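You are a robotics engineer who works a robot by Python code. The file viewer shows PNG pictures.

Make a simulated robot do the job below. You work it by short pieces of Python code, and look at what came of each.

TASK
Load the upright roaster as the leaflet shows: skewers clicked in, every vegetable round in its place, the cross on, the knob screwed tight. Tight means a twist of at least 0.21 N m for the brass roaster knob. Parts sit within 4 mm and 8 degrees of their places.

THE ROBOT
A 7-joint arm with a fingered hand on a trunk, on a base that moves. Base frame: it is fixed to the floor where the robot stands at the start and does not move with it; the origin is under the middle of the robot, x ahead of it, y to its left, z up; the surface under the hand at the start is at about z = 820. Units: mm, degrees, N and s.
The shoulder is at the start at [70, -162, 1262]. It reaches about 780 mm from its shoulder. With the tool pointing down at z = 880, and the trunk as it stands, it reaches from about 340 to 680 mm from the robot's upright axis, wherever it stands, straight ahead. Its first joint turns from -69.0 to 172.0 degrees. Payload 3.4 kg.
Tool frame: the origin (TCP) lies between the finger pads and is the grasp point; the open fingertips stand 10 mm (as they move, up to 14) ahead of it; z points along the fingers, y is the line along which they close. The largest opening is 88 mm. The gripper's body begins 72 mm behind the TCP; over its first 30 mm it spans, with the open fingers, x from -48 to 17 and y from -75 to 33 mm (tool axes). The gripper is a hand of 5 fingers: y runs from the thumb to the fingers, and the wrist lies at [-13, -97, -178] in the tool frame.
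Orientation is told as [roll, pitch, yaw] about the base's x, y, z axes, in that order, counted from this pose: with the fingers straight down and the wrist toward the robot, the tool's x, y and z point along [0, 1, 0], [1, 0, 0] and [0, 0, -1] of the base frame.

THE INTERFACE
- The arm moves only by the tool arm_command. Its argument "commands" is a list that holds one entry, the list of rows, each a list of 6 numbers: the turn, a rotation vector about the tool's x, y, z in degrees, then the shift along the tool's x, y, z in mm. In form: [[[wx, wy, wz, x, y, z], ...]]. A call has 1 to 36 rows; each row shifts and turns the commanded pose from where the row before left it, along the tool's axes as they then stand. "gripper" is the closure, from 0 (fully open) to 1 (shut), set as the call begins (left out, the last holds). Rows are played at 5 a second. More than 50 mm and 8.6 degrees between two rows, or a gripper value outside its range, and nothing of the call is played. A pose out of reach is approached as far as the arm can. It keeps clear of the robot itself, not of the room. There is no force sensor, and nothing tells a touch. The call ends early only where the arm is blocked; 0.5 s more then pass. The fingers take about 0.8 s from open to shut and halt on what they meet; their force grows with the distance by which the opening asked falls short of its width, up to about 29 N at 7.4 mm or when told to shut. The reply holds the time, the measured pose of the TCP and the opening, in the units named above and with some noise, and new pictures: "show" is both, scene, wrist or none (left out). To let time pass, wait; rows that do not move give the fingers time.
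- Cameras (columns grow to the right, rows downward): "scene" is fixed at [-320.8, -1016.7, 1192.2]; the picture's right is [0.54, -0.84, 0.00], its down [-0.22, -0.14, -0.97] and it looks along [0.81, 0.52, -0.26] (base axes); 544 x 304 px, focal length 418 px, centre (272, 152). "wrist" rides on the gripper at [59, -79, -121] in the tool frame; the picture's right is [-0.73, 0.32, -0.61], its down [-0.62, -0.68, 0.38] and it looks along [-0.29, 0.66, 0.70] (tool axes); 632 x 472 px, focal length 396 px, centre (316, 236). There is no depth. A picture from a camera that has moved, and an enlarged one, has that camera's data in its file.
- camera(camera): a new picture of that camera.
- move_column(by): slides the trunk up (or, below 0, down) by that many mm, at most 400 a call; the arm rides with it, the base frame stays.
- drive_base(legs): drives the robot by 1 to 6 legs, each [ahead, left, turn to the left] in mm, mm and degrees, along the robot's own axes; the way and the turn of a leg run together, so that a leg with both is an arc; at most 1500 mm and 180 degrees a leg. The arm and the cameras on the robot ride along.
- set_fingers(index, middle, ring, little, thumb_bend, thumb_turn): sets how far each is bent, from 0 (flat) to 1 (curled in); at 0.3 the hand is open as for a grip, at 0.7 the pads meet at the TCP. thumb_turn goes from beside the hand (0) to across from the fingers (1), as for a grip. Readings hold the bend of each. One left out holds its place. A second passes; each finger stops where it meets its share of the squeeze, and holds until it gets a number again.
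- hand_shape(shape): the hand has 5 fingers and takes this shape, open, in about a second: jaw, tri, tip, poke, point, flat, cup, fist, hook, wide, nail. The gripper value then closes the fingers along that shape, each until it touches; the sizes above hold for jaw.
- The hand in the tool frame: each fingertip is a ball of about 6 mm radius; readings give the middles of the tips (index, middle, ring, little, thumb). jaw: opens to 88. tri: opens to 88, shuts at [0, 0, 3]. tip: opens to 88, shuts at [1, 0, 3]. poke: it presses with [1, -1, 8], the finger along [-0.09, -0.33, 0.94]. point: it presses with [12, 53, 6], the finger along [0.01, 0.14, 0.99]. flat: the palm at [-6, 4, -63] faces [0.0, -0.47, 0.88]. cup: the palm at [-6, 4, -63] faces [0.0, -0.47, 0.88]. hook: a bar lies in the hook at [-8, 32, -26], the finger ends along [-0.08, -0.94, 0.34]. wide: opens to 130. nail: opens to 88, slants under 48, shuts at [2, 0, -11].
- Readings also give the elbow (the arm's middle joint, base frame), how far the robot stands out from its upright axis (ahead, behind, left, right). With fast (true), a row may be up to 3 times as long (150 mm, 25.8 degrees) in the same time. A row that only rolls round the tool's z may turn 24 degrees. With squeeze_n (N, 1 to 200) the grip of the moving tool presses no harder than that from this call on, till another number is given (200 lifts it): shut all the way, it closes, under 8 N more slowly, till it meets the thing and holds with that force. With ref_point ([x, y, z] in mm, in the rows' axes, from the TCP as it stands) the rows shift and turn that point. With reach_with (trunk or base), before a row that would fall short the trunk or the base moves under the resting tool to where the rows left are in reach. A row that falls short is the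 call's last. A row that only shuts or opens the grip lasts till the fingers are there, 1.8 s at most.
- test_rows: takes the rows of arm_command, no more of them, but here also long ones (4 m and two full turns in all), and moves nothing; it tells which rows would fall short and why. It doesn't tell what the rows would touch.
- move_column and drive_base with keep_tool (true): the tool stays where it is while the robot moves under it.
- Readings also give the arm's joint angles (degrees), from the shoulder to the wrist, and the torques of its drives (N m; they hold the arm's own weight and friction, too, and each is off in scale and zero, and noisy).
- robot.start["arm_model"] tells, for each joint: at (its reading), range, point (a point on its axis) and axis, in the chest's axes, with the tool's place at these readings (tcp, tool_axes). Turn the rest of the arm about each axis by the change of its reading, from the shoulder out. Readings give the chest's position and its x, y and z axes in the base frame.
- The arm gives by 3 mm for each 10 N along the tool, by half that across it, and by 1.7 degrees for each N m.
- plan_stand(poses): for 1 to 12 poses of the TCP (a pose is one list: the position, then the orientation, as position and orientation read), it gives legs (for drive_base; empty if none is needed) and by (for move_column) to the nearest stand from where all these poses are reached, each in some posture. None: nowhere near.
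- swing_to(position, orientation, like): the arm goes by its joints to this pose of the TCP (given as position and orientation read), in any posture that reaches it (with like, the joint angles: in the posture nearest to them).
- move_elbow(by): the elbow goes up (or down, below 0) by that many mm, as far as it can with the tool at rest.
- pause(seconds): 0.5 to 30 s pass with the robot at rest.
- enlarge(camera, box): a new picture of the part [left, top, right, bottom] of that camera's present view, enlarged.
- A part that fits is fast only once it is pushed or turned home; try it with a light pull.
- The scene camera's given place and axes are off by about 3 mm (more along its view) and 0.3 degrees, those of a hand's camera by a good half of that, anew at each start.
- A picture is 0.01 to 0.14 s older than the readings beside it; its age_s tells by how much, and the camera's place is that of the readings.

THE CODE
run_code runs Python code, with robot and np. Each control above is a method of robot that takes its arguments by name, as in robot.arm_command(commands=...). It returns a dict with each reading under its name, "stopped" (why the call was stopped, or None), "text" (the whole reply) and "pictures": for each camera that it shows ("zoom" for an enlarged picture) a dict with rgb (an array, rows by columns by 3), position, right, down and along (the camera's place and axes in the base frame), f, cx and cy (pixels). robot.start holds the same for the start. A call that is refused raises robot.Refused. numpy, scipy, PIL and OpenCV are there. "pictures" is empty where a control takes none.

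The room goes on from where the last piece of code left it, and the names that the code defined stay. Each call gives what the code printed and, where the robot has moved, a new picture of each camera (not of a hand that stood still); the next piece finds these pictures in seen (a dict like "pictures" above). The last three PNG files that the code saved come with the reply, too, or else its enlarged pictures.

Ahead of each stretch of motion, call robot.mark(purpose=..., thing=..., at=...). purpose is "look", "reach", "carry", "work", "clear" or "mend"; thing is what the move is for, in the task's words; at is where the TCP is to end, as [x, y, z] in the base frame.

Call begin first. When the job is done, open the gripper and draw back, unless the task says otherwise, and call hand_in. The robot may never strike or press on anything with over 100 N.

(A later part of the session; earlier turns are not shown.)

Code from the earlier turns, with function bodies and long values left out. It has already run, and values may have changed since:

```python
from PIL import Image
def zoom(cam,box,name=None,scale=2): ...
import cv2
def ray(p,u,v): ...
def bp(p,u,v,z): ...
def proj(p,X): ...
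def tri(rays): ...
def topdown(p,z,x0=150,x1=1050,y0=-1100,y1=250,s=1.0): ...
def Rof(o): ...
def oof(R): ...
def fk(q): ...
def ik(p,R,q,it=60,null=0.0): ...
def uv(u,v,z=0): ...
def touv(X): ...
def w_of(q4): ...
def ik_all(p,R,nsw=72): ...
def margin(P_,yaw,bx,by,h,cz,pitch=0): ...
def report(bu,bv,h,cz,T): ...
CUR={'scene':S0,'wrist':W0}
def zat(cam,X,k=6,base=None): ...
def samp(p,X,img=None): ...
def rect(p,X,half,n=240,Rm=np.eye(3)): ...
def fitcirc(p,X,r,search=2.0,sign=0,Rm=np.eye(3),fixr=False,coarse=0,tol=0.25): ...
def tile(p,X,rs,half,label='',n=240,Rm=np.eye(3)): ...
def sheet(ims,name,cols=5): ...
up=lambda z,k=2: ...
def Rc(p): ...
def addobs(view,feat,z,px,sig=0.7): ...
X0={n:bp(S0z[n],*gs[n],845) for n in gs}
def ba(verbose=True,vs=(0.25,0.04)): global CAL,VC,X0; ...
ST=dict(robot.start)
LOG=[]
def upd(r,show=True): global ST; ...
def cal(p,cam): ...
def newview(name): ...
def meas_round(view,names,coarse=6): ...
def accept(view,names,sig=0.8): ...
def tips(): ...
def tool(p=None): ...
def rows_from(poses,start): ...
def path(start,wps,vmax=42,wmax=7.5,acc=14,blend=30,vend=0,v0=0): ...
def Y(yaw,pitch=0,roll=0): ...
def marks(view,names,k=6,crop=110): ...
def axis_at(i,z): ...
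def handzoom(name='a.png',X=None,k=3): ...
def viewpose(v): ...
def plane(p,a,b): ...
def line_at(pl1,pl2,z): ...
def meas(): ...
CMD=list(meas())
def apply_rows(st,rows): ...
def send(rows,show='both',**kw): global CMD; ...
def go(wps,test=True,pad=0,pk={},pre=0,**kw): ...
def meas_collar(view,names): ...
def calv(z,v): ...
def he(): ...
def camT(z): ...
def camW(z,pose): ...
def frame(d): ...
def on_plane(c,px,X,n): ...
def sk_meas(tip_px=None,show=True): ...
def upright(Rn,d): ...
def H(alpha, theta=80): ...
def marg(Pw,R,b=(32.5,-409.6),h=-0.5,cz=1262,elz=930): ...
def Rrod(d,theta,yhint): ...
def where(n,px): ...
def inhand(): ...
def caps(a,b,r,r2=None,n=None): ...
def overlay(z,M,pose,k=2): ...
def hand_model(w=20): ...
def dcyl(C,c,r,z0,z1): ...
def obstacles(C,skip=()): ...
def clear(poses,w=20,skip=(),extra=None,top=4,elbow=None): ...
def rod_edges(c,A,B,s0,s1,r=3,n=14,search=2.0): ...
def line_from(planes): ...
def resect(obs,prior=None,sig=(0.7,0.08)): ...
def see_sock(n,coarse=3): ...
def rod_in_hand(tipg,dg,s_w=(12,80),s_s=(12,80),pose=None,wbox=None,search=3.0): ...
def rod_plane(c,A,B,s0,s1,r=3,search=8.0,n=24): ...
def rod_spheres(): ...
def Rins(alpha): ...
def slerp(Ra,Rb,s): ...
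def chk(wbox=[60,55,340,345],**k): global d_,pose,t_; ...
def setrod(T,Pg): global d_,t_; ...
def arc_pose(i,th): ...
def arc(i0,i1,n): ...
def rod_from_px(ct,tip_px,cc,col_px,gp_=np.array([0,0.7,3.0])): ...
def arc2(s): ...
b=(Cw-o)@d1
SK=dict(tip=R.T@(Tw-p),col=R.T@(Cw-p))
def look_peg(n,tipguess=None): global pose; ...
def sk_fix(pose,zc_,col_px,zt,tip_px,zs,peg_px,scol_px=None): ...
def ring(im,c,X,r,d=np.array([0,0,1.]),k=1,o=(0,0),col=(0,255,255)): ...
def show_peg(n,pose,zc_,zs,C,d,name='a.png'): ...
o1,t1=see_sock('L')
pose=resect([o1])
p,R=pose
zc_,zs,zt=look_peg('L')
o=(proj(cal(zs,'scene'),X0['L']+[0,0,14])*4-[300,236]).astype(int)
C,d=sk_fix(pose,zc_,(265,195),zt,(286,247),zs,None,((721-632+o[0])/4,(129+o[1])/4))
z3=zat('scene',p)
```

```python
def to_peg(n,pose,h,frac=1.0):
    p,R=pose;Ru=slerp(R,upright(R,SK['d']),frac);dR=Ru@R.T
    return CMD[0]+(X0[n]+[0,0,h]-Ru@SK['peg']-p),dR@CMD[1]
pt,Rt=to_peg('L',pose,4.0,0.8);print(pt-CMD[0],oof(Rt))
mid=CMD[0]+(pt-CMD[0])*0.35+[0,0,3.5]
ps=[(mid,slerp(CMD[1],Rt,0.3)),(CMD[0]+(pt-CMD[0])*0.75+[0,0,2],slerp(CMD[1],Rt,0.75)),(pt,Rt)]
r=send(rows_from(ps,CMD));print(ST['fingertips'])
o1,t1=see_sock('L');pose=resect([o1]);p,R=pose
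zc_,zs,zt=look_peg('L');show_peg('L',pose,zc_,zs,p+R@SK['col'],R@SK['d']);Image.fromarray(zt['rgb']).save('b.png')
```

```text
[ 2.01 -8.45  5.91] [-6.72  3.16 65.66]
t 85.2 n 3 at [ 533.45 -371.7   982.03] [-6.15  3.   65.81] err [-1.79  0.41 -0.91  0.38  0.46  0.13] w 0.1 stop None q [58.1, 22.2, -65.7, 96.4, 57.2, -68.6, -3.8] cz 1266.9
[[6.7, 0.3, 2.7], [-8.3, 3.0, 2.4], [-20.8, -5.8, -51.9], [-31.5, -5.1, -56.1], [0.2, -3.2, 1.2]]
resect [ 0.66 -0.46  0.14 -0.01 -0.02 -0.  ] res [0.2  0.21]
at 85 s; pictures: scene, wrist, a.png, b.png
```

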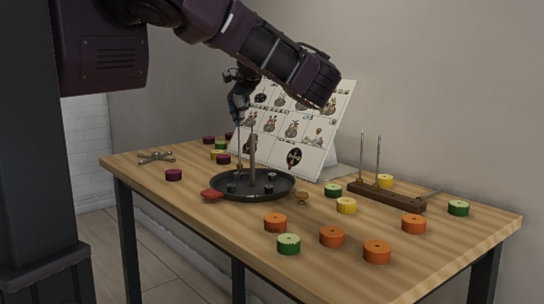

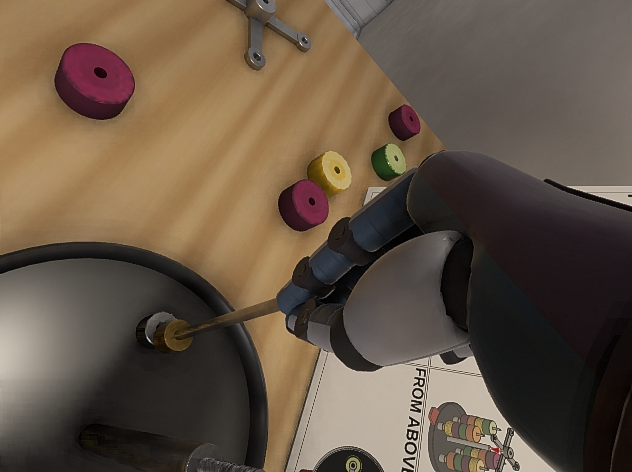

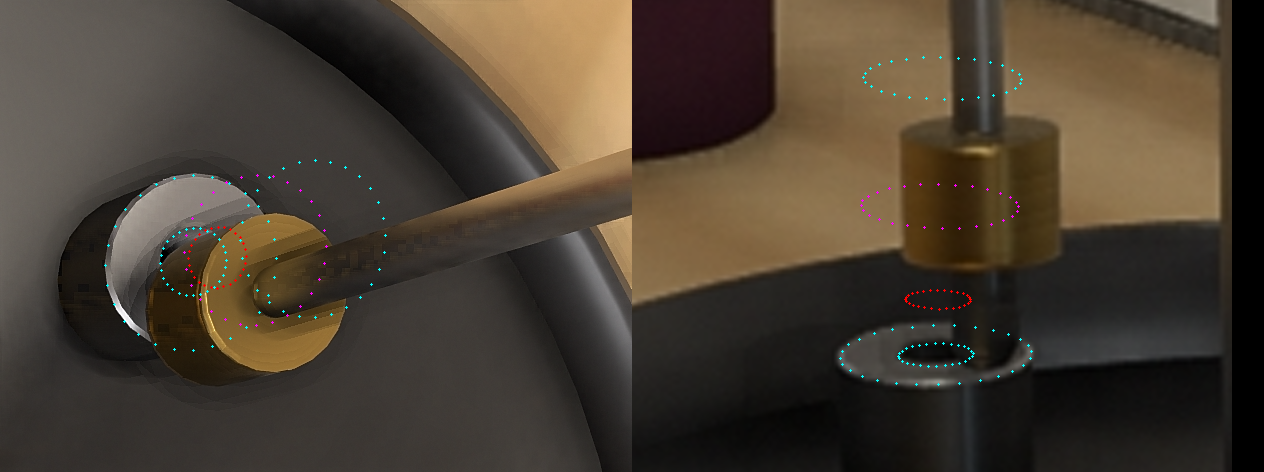

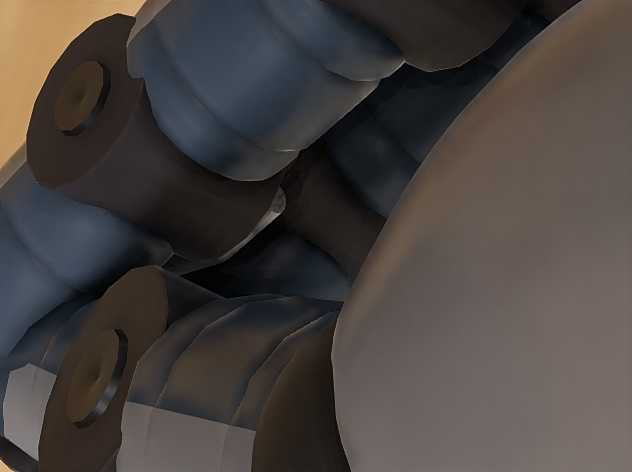

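```python
import inspect, time
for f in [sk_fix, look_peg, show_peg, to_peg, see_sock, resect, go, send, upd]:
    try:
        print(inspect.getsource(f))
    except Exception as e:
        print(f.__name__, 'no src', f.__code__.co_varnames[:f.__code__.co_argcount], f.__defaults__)
print(SK)
print(pose)
print(CMD)
```

```text
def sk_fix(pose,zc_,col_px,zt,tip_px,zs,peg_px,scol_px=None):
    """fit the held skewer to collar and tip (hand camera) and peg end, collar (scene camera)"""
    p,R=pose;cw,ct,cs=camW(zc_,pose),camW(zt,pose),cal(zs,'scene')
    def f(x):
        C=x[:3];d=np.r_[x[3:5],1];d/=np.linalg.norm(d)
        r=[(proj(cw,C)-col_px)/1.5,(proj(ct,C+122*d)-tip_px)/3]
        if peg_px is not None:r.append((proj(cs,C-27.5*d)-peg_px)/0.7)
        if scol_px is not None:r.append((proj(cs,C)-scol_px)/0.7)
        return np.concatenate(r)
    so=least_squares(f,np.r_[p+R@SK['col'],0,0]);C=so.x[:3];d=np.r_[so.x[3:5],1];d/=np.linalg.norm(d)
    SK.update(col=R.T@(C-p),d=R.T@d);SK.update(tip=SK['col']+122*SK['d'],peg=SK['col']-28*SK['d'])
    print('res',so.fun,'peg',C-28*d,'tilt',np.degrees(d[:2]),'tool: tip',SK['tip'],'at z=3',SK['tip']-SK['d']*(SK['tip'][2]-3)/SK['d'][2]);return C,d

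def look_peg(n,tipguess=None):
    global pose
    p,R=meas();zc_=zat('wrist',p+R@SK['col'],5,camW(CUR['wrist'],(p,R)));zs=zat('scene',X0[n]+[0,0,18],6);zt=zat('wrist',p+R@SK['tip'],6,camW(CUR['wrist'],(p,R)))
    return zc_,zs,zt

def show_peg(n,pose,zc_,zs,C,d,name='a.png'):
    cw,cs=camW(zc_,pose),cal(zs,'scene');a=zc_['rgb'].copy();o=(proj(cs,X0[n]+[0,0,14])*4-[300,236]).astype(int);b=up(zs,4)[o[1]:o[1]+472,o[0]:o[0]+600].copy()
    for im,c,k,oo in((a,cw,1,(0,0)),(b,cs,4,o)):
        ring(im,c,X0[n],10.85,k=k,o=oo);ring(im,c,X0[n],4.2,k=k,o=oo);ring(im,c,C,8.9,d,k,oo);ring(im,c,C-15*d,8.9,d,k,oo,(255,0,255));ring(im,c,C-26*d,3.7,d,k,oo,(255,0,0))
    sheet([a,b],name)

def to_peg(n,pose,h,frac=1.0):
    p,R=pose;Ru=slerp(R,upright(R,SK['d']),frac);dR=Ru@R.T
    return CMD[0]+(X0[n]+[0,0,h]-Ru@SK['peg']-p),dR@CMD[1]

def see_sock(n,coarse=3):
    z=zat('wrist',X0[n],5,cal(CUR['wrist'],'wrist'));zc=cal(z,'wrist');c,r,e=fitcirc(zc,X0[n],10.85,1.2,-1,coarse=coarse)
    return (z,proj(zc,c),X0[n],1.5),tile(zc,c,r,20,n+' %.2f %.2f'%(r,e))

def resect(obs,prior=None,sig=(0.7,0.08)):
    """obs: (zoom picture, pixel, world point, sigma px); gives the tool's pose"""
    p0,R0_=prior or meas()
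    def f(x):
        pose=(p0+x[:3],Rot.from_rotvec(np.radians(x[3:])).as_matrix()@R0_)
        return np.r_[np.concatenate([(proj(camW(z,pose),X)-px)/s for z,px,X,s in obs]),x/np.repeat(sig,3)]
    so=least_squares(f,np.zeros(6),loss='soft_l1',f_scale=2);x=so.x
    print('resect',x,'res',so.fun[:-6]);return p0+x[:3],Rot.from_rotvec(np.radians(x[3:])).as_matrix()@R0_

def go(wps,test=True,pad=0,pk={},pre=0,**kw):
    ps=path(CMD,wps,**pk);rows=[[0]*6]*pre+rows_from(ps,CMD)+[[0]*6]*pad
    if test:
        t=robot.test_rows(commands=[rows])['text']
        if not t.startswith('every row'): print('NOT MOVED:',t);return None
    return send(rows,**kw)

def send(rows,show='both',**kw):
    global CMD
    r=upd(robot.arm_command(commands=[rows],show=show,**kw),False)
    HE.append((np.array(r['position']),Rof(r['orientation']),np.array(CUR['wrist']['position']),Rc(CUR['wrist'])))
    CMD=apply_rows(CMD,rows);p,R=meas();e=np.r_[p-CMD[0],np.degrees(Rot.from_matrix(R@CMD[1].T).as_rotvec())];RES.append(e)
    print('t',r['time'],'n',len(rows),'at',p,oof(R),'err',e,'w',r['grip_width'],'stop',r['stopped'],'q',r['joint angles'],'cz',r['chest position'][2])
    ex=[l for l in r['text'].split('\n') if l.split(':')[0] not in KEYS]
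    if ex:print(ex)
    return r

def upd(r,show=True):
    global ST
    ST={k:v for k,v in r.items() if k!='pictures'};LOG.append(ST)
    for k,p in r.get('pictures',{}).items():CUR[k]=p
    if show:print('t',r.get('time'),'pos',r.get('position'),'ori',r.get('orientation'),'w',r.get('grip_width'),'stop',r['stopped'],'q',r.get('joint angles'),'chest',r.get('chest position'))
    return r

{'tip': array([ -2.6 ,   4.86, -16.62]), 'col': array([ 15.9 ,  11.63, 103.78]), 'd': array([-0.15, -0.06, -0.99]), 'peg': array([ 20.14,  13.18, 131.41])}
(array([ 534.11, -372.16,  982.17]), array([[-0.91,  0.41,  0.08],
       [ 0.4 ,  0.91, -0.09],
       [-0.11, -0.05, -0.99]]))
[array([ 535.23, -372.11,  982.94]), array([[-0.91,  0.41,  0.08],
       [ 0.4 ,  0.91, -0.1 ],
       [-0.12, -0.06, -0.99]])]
at 85 s; pictures: none, as the robot has not moved
```

```python
r=upd(robot.camera(camera='wrist'));r=upd(robot.camera(camera='scene'))
zc_,zs,zt=look_peg('L')
from PIL import Image
o=(proj(cal(zs,'scene'),X0['L']+[0,0,14])*4-[300,236]).astype(int)
b=up(zs,4)[o[1]:o[1]+472,o[0]:o[0]+600].copy()
sheet([zc_['rgb'],b],'a.png')
sheet([zt['rgb'],CUR['wrist']['rgb']],'b.png')
print(o,zs['rgb'].shape,zc_['rgb'].shape)
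print(ST)
```

```text
t None pos None ori None w None stop None q None chest None
t None pos None ori None w None stop None q None chest None
Traceback (most recent call last):
  File "code100", line 2, in <module>
    zc_,zs,zt=look_peg('L')
              ~~~~~~~~^^^^^
  File "code91", line 7, in look_peg
    p,R=meas();zc_=zat('wrist',p+R@SK['col'],5,camW(CUR['wrist'],(p,R)));zs=zat('scene',X0[n]+[0,0,18],6);zt=zat('wrist',p+R@SK['tip'],6,camW(CUR['wrist'],(p,R)))
        ~~~~^^
  File "code31", line 3, in meas
    p,R=tool();p2=np.array(ST['position']);R2=Rof(ST['orientation'])
                           ~~^^^^^^^^^^^^
KeyError: 'position'
at 85 s; pictures: none, as the robot has not moved
```

```python
while 'position' not in LOG[-1]: LOG.pop()
ST=LOG[-1]
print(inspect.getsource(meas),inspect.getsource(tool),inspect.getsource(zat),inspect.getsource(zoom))
zc_,zs,zt=look_peg('L')
o=(proj(cal(zs,'scene'),X0['L']+[0,0,14])*4-[300,236]).astype(int)
b=up(zs,4)[o[1]:o[1]+472,o[0]:o[0]+600].copy()
sheet([zc_['rgb'],b],'a.png')
sheet([zt['rgb'],CUR['wrist']['rgb']],'b.png')
print(o,zs['rgb'].shape,zc_['rgb'].shape)
print(ST)
```

```text
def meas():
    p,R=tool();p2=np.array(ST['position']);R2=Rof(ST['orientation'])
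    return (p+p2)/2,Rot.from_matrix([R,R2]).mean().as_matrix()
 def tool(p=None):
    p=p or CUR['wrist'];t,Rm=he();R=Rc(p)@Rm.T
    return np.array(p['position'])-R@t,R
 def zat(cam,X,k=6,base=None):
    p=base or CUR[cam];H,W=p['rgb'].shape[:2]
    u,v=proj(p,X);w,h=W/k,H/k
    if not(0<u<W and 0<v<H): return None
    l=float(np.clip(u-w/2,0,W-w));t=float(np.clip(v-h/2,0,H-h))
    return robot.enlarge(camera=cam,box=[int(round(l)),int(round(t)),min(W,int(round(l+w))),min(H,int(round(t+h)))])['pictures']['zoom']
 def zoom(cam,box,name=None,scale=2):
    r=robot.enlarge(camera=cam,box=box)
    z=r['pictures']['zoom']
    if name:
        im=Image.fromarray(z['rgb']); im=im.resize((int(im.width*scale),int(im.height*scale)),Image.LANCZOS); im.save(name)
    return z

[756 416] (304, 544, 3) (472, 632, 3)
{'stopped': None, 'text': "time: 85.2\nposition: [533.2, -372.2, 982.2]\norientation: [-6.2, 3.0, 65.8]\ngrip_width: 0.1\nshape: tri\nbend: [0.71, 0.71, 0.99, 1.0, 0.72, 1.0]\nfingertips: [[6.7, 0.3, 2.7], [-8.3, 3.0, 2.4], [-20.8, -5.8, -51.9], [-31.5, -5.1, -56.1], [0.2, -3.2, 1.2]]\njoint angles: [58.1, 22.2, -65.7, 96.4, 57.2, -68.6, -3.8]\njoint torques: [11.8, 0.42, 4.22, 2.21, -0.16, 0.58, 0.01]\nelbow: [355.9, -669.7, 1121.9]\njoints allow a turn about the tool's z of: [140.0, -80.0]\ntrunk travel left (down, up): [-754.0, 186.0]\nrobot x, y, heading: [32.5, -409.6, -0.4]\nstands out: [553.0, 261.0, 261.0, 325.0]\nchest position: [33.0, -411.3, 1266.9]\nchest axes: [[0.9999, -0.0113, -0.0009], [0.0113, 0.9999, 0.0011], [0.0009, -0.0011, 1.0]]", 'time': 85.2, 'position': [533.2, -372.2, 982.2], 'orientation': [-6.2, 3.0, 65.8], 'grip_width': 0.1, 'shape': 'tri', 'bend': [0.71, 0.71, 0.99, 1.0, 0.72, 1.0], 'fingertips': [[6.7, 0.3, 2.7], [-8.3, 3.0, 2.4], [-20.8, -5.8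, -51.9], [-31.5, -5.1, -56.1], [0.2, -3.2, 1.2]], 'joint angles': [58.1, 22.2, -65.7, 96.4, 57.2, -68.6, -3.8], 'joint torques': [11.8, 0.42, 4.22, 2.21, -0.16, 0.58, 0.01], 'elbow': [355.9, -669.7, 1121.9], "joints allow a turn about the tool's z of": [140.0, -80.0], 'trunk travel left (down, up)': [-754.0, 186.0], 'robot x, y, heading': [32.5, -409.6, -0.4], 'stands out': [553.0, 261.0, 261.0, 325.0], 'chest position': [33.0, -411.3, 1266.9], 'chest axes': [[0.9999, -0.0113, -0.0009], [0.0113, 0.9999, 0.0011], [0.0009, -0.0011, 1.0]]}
at 85 s; pictures: a.png, b.png
```

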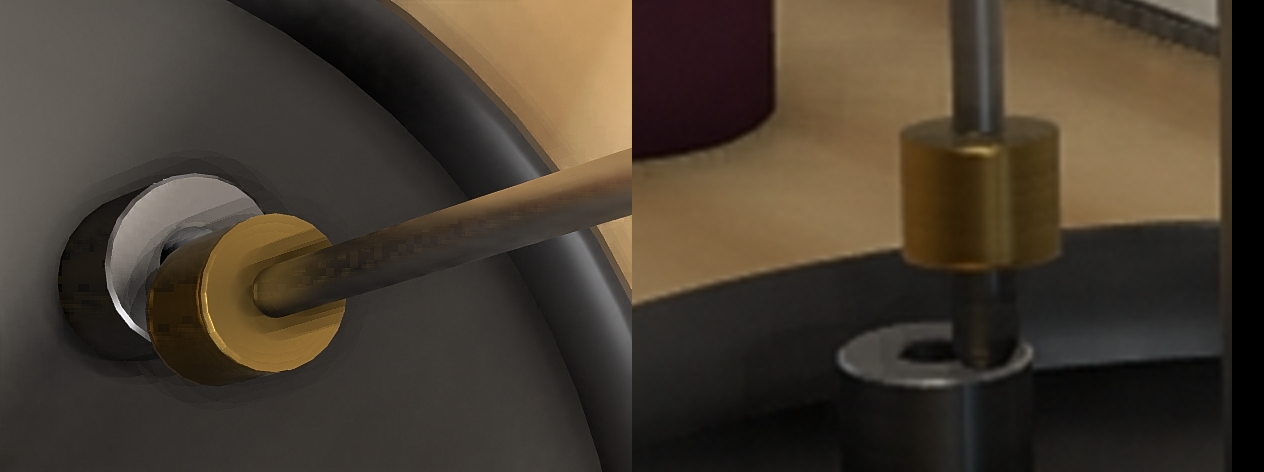

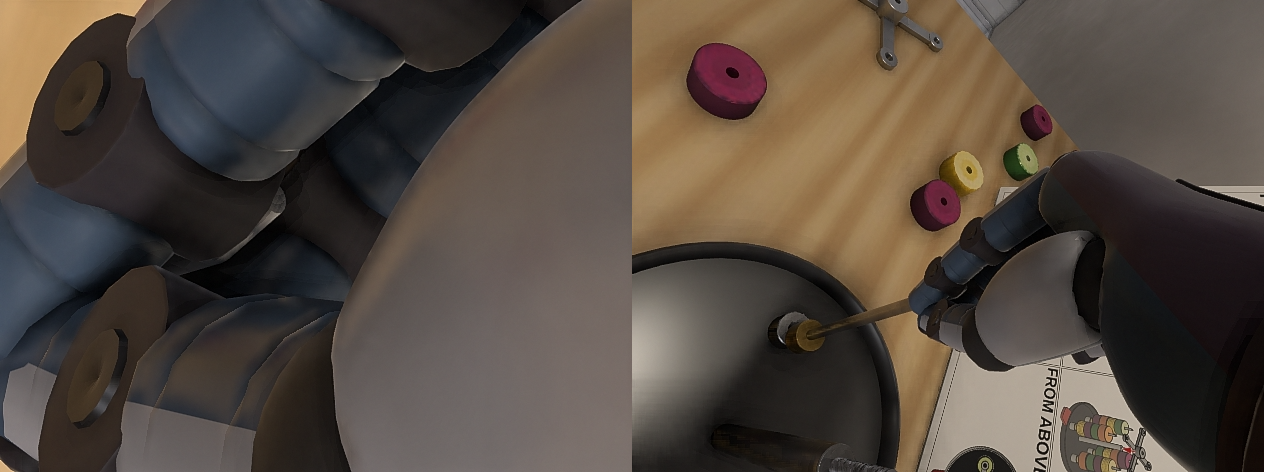

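```python
scol=(o+np.array([348,133])+0.5)/4-0.5
C,d=sk_fix(pose,zc_,np.array([275,293.]),zt,np.array([281,192.]),zs,None,scol)
show_peg('L',pose,zc_,zs,C,d)
print(C,C-28*d-X0['L'])
z2=zat('scene',np.array([533,-370,950]),4)
Image.fromarray(up(z2,2)).save('b.png')
```

```text
res [-0.05 -0.09  0.    0.    0.19 -0.03] peg [ 529.17 -372.54  843.98] tilt [3.8  3.68] tool: tip [ -2.03   9.89 -11.55] at z=3 [0.05 9.4  3.  ]
[ 531.03 -370.74  871.86] [-1.67 -8.54 -0.38]
at 85 s; pictures: a.png, b.png
```

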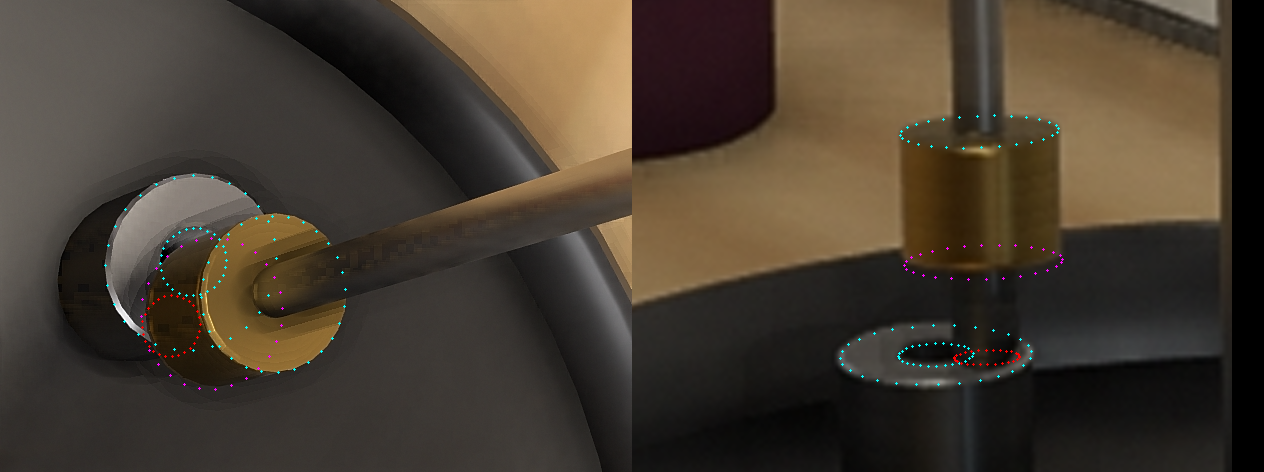

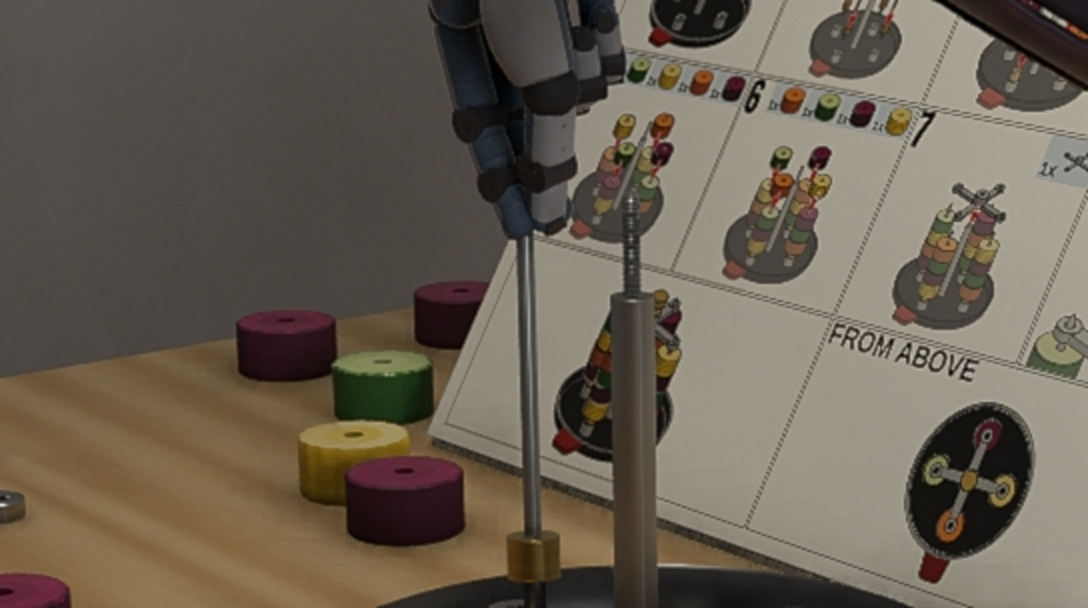

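```python
for s in LOG[-14:]:
    if 'fingertips' in s: print(s['time'],s['shape'],s['grip_width'],s['bend'],s['fingertips'][0],s['fingertips'][1],s['fingertips'][4],'dx',round(s['fingertips'][0][0]-s['fingertips'][1][0],1))
z2=zat('scene',np.array([536,-366,990]),6)
z3=zat('wrist',pose[0]+pose[1]@np.array([0,9,0]),4,camW(CUR['wrist'],pose))
a=up(z2,2);b=up(z3,2)
Image.fromarray(np.clip(a.astype(float)**0.8*3.2,0,255).astype(np.uint8)).save('a.png');Image.fromarray(np.clip(b.astype(float)**0.8*3.2,0,255).astype(np.uint8)).save('b.png')
```

```text
59.7 tri 14.2 [0.63, 0.63, 0.95, 0.96, 0.64, 1.0] [7.3, 14.0, 3.6] [-8.7, 13.9, 2.9] [0.7, -13.9, 3.5] dx 16.0
61.5 tri 2.4 [0.68, 0.68, 0.97, 0.98, 0.7, 1.0] [8.0, 7.5, 2.8] [-7.6, 8.5, 2.6] [0.5, -8.7, 3.0] dx 15.6
62.6 tri 4.6 [0.68, 0.69, 0.98, 0.99, 0.68, 1.0] [8.0, 7.5, 2.8] [-7.6, 8.5, 2.6] [0.0, -8.1, 1.3] dx 15.6
64.0 tri 4.9 [0.68, 0.69, 0.98, 0.99, 0.68, 1.0] [8.0, 7.5, 2.8] [-7.1, 6.9, 2.7] [1.0, -6.7, 1.3] dx 15.1
67.1 tri 0.1 [0.7, 0.71, 0.98, 0.98, 0.7, 1.0] [6.9, 4.2, 4.0] [-6.7, 2.8, 2.1] [0.2, -4.0, 1.9] dx 13.6
68.8 tri 0.1 [0.7, 0.71, 0.98, 0.98, 0.7, 1.0] [6.9, 4.2, 4.0] [-6.7, 2.8, 2.1] [0.2, -4.0, 1.9] dx 13.6
73.8 tri 16.6 [0.62, 0.62, 0.95, 0.96, 0.62, 1.0] [7.0, 13.7, 4.4] [-7.1, 14.4, 3.5] [-0.2, -15.3, 1.8] dx 14.1
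75.0 tri 16.6 [0.62, 0.62, 0.95, 0.96, 0.62, 1.0] [7.0, 13.7, 4.4] [-7.1, 14.4, 3.5] [-0.2, -15.3, 1.8] dx 14.1
76.9 tri 0.1 [0.68, 0.71, 0.99, 1.0, 0.7, 1.0] [7.9, 2.1, 4.5] [-8.3, 3.0, 2.4] [-0.9, -7.4, 3.4] dx 16.2
79.0 tri 0.1 [0.69, 0.71, 0.99, 1.0, 0.7, 1.0] [7.9, 2.0, 3.0] [-8.3, 3.0, 2.4] [-2.1, -7.2, 1.1] dx 16.2
81.7 tri 0.1 [0.69, 0.71, 0.99, 1.0, 0.7, 1.0] [7.9, 2.0, 3.0] [-8.3, 3.0, 2.4] [-2.1, -7.2, 1.1] dx 16.2
83.8 tri 0.1 [0.71, 0.71, 0.99, 1.0, 0.71, 1.0] [6.4, -1.6, 2.6] [-8.3, 3.0, 2.4] [0.5, -3.7, 1.2] dx 14.7
84.3 tri 0.1 [0.71, 0.71, 0.99, 1.0, 0.71, 1.0] [6.6, -0.8, 2.1] [-8.3, 3.0, 2.4] [-0.3, -4.2, 1.0] dx 14.9
85.2 tri 0.1 [0.71, 0.71, 0.99, 1.0, 0.72, 1.0] [6.7, 0.3, 2.7] [-8.3, 3.0, 2.4] [0.2, -3.2, 1.2] dx 15.0
at 85 s; pictures: a.png, b.png
```

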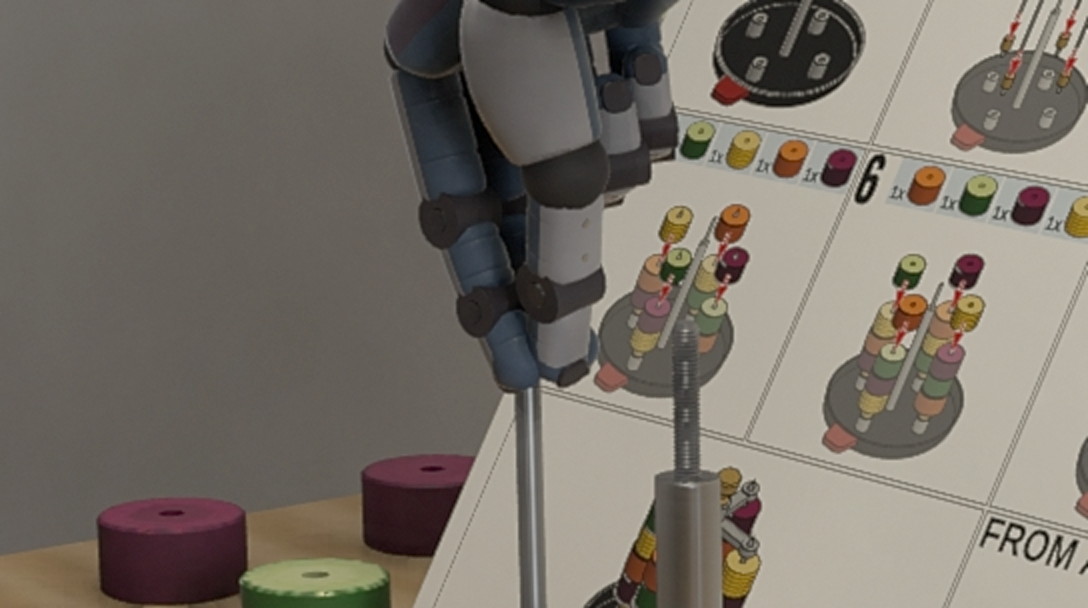

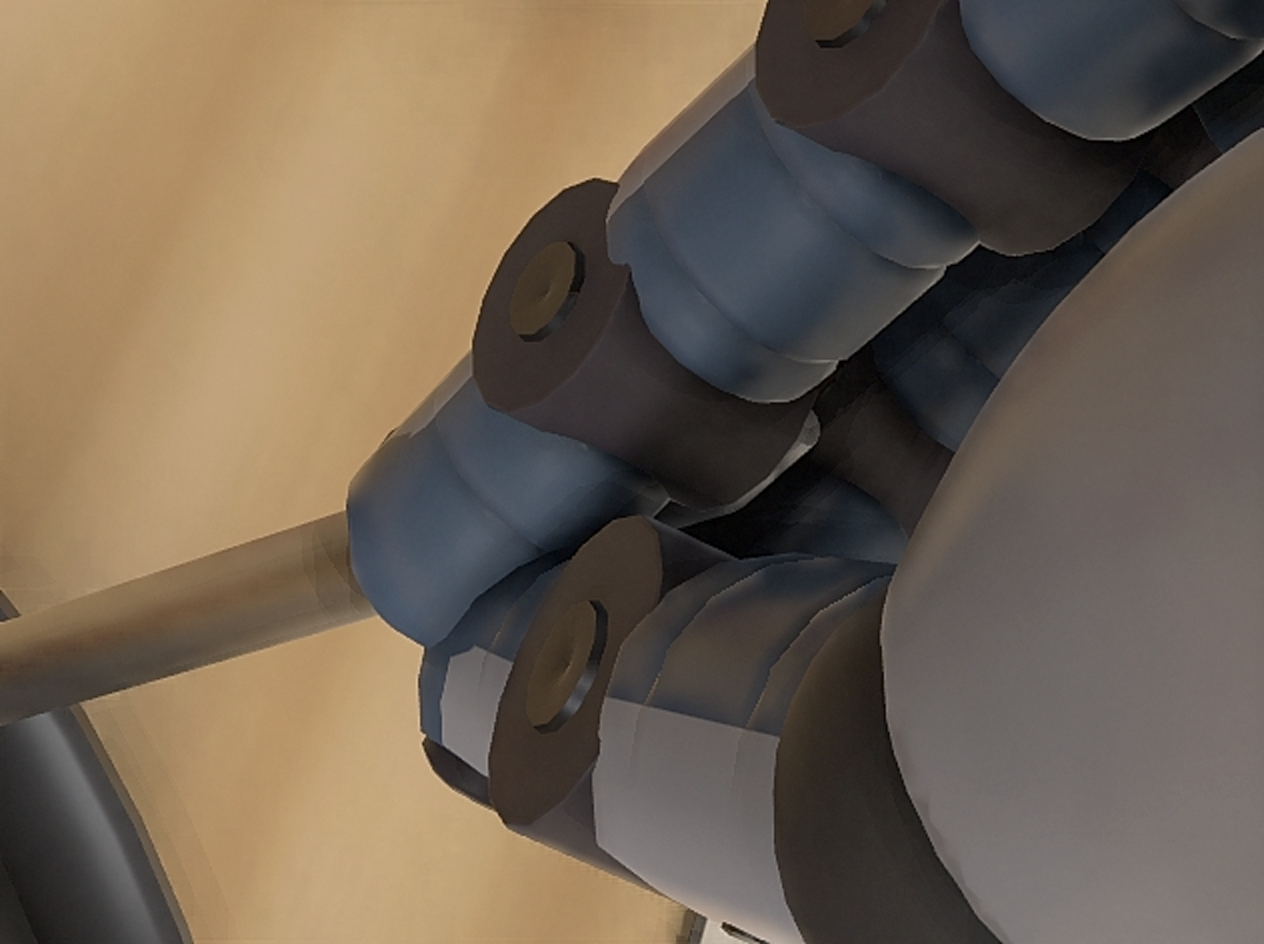

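```python
piv=C+116*d
tgt=np.r_[X0['L'][:2]+np.array([0.3,2.0]),piv[2]-11]
dP=tgt-piv;print(dP)
robot.mark(purpose='mend',thing='skewer',at=(CMD[0]+dP).round().tolist())
r=go([(CMD[0]+dP,CMD[1],4)])
print(r['fingertips'])
ob,t_=see_sock('L');
zc_,zs,zt=look_peg('L')
o=(proj(cal(zs,'scene'),X0['L']+[0,0,14])*4-[300,236]).astype(int)
b=up(zs,4)[o[1]:o[1]+472,o[0]:o[0]+600].copy()
sheet([zc_['rgb'],b],'a.png')
sheet([zt['rgb'],t_],'b.png')
```

```text
[ -7.57   1.29 -11.  ]
t 86.3 n 4 at [ 526.95 -370.17  970.71] [-6.56  3.17 65.77] err [-0.72  0.65 -1.23  0.05  0.15  0.1 ] w 0.1 stop None q [56.7, 22.4, -66.5, 97.6, 55.1, -68.0, -2.8] cz 1266.9
[[6.7, 0.3, 2.7], [-8.3, 3.0, 2.4], [-20.8, -5.8, -51.9], [-31.5, -5.1, -56.1], [0.2, -3.2, 1.2]]
at 86 s; pictures: scene, wrist, a.png, b.png
```

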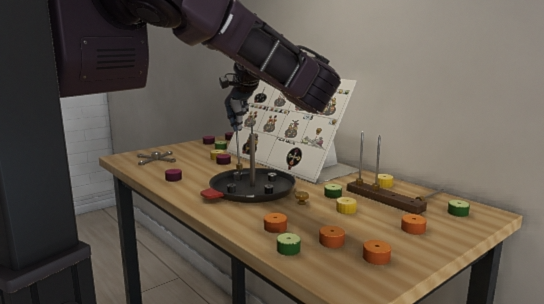

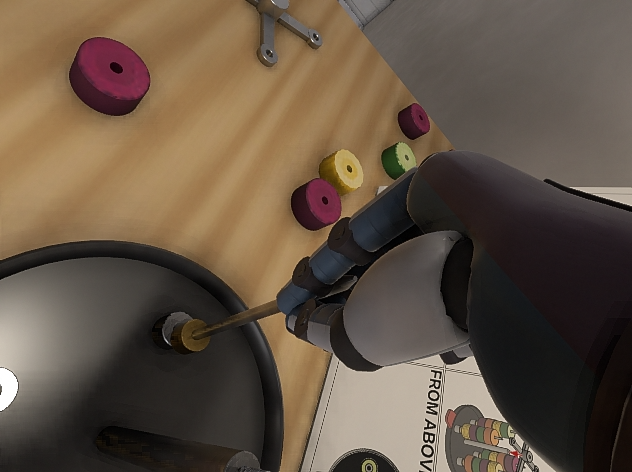

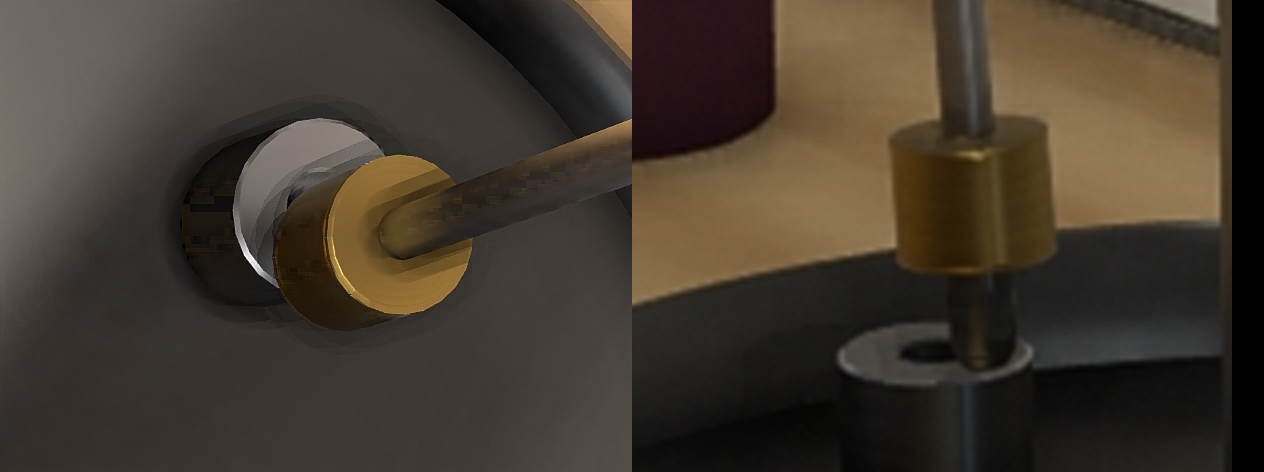

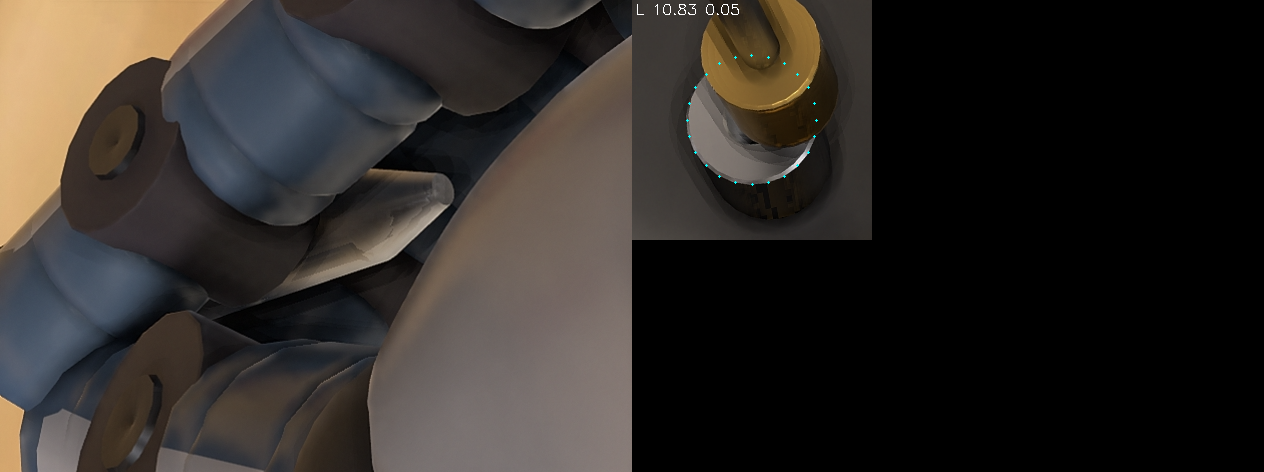

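```python
pose=resect([ob])
def scpx(x,y): return (o+np.array([x,y])+0.5)/4-0.5
C,d=sk_fix(pose,zc_,np.array([399,235.]),zt,np.array([438,190.]),zs,None,scpx(336,134))
show_peg('L',pose,zc_,zs,C,d)
print(C,C-27.5*d-X0['L'],'piv',C+105*d-X0['L'])
```

```text
resect [ 0.17 -0.77 -0.05 -0.02 -0.   -0.  ] res [0.02 0.26]
res [-0.17 -0.27  0.    0.    0.56 -0.11] peg [ 529.17 -372.49  844.2 ] tilt [0.56 4.26] tool: tip [ -1.97   8.91 -23.57] at z=3 [0.51 8.47 3.  ]
[ 529.44 -370.41  872.12] [-1.67 -8.45  0.34] piv [ -0.38   1.41 132.46]
at 86 s; pictures: a.png
```

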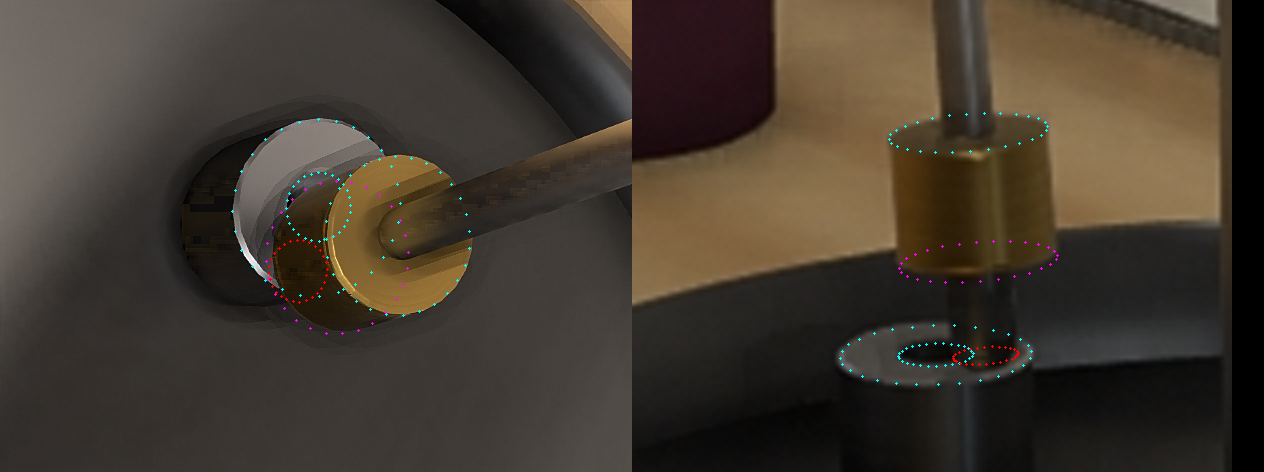

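```python
def lk(n):
    global ob,t_,zc_,zs,zt,o,pose
    zc_,zs,zt=look_peg(n)
    o=(proj(cal(zs,'scene'),X0[n]+[0,0,14])*4-[300,236]).astype(int)
    b=up(zs,4)[o[1]:o[1]+472,o[0]:o[0]+600].copy()
    try:
        ob,t_=see_sock(n);pose=resect([ob])
    except Exception as e:
        print('no sock',e);t_=CUR['wrist']['rgb'];pose=meas()
    sheet([zc_['rgb'],b],'a.png');sheet([zt['rgb'],t_],'b.png')
r=go([(CMD[0]+[0,0,3.0],CMD[1],1.5)])
print(r['fingertips']);lk('L')
```

```text
t 87.5 n 2 at [ 526.59 -372.29  973.55] [-6.55  3.27 65.78] err [-1.07 -1.47 -1.4  -0.03  0.2   0.11] w 0.1 stop None q [56.9, 22.5, -66.4, 97.9, 55.3, -68.4, -2.6] cz 1266.9
[[6.7, 0.3, 2.7], [-8.3, 3.0, 2.4], [-20.8, -5.8, -51.9], [-31.5, -5.1, -56.1], [0.2, -3.2, 1.2]]
resect [ 0.17  0.73  0.19  0.02 -0.01  0.  ] res [ 0.11 -0.23]
at 87 s; pictures: scene, wrist, a.png, b.png
```

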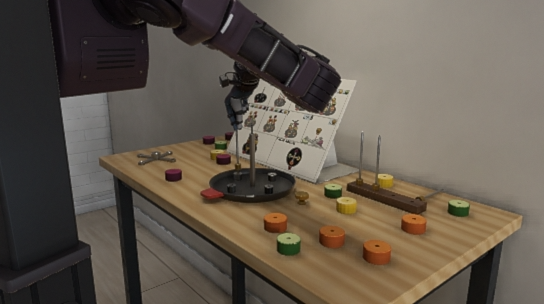

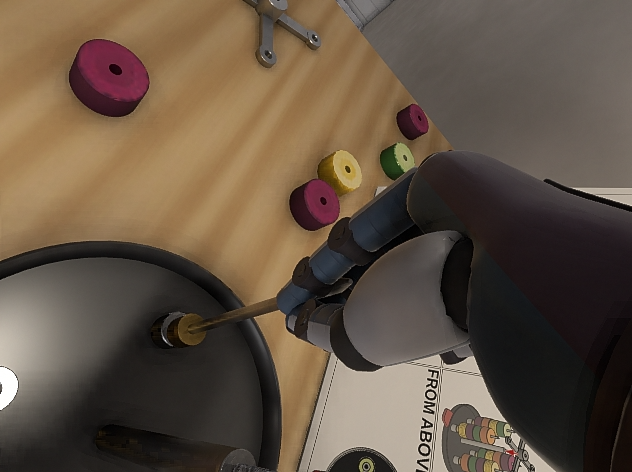

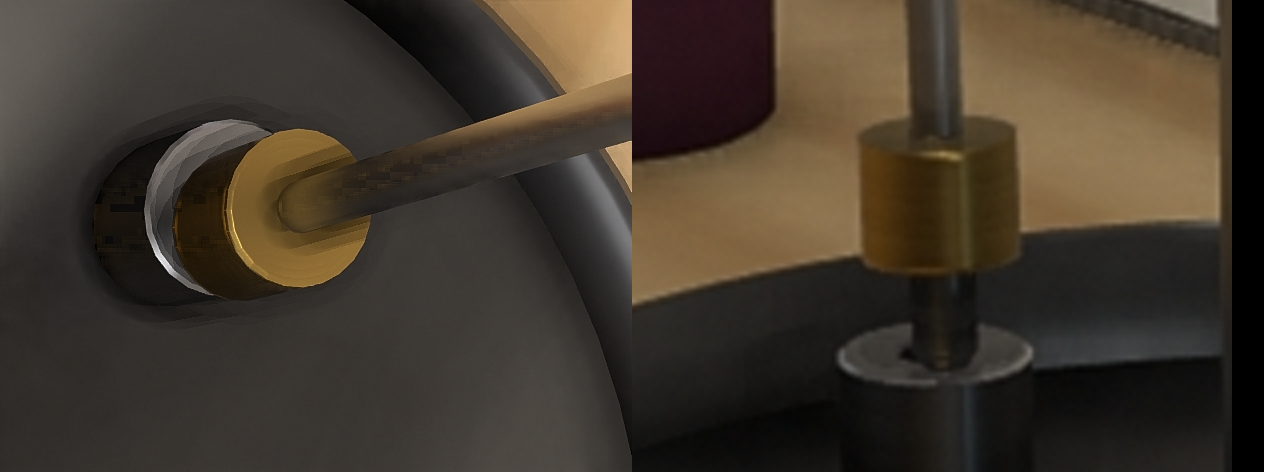

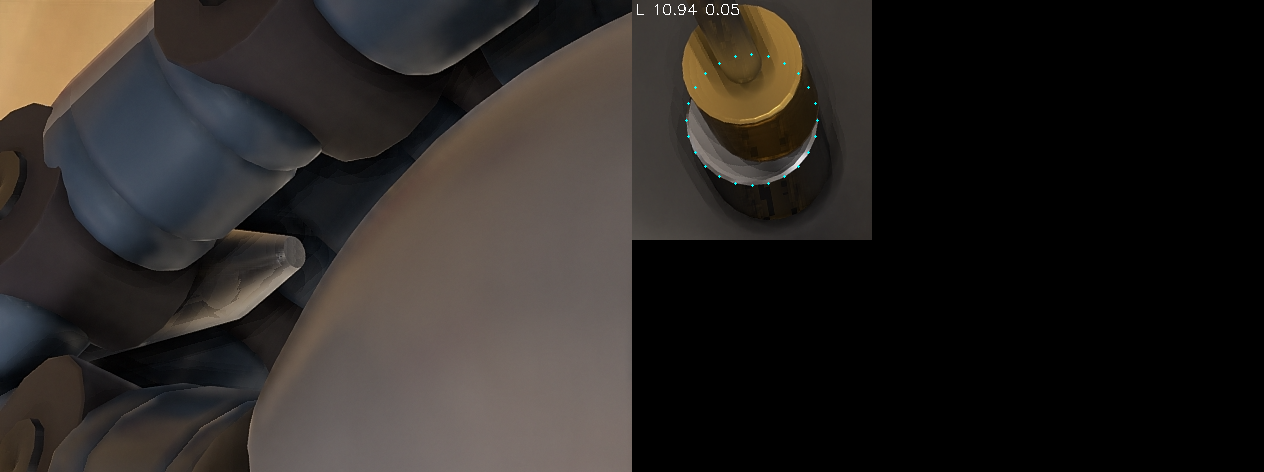

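```python
C,d=sk_fix(pose,zc_,np.array([298,208.]),zt,np.array([292,252.]),zs,None,scpx(937-632,135))
show_peg('L',pose,zc_,zs,C,d)
print(C,C-27.5*d-X0['L'],'piv',C+105*d-X0['L'])
```

```text
res [-0.25 -0.41 -0.    0.    0.85 -0.15] peg [ 526.59 -368.95  844.12] tilt [1.73 2.58] tool: tip [ -2.49   9.16 -20.57] at z=3 [0.43 9.24 3.  ]
[ 527.44 -367.69  872.08] [-4.23 -4.92  0.26] piv [ -0.24   1.05 132.57]
at 87 s; pictures: a.png
```

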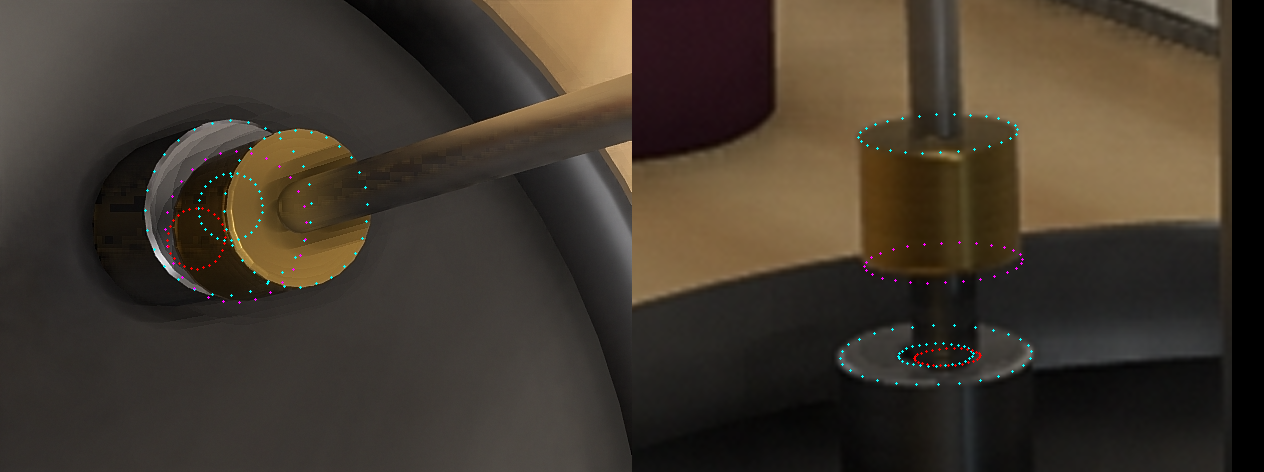

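```python
r=go([(CMD[0]+[4.0,5.2,4.0],CMD[1],2.6)])
print(r['fingertips']);lk('L')
```

```text
t 89.2 n 3 at [ 530.6  -365.23  976.38] [-6.47  3.25 65.78] err [-1.07  0.39 -2.56  0.02  0.26  0.11] w 0.1 stop None q [57.7, 21.2, -66.3, 96.5, 55.5, -68.7, -2.8] cz 1266.9
[[6.7, 0.3, 2.7], [-8.3, 3.0, 2.4], [-20.8, -5.8, -51.9], [-31.5, -5.1, -56.1], [0.2, -3.2, 1.2]]
resect [ 0.78  0.16  0.29  0.   -0.02 -0.  ] res [ 0.27 -0.  ]
at 89 s; pictures: scene, wrist, a.png, b.png
```

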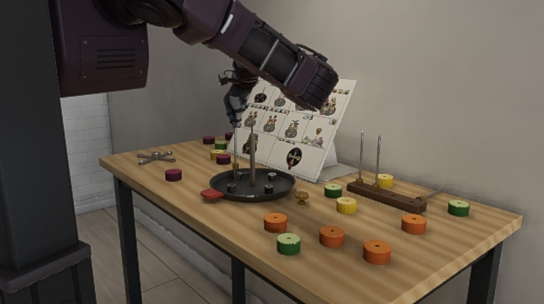

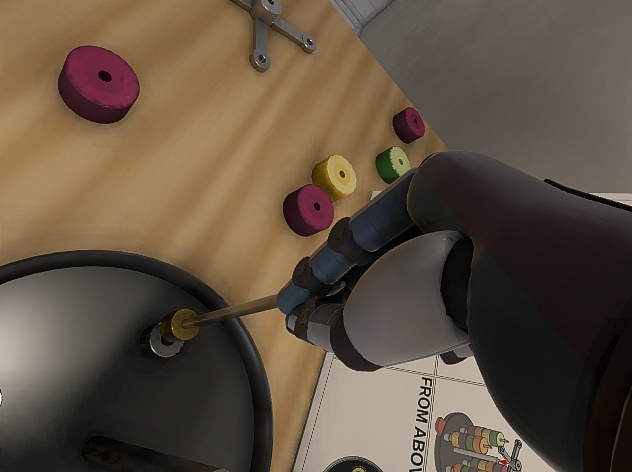

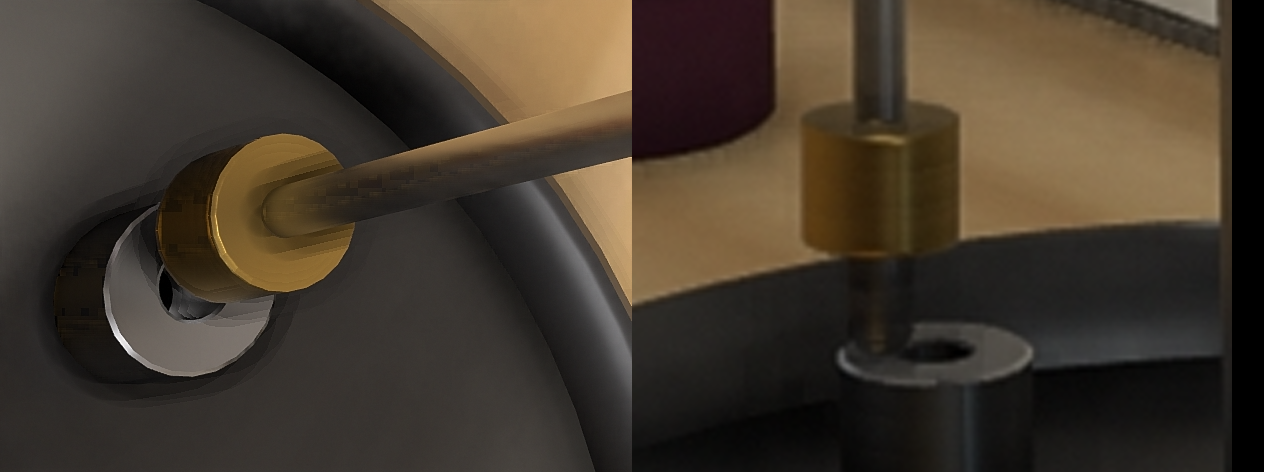

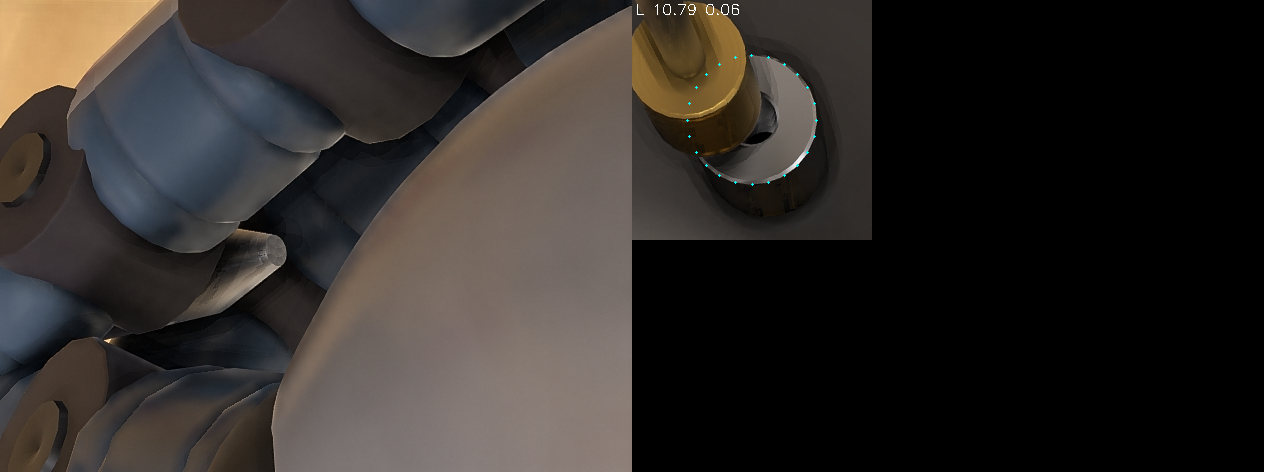

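```python
C,d=sk_fix(pose,zc_,np.array([283,213.]),zt,np.array([274,250.]),zs,None,scpx(880-632,119))
show_peg('L',pose,zc_,zs,C,d)
print(C,C-27.5*d-X0['L'],'piv',C+105*d-X0['L'])
# is it still moving?
for i in range(3):
    z=zat('scene',X0['L']+[0,0,18],6);print(z.get('age_s'),np.abs(z['rgb'].astype(int)-zs['rgb']).mean())
Image.fromarray(up(z,2)).save('b.png')
```

```text
res [-0.21 -0.36 -0.   -0.    0.75 -0.11] peg [ 527.38 -359.06  844.15] tilt [2.92 1.03] tool: tip [ -1.76   8.44 -17.68] at z=3 [1.41 8.84 3.  ]
[ 528.81 -358.56  872.11] [-3.43  4.95  0.3 ] piv [  3.32   7.33 132.6 ]
0.086 0.8009505611455109
0.086 0.8005051115841073
0.086 0.8012166215170279
at 89 s; pictures: a.png, b.png
```

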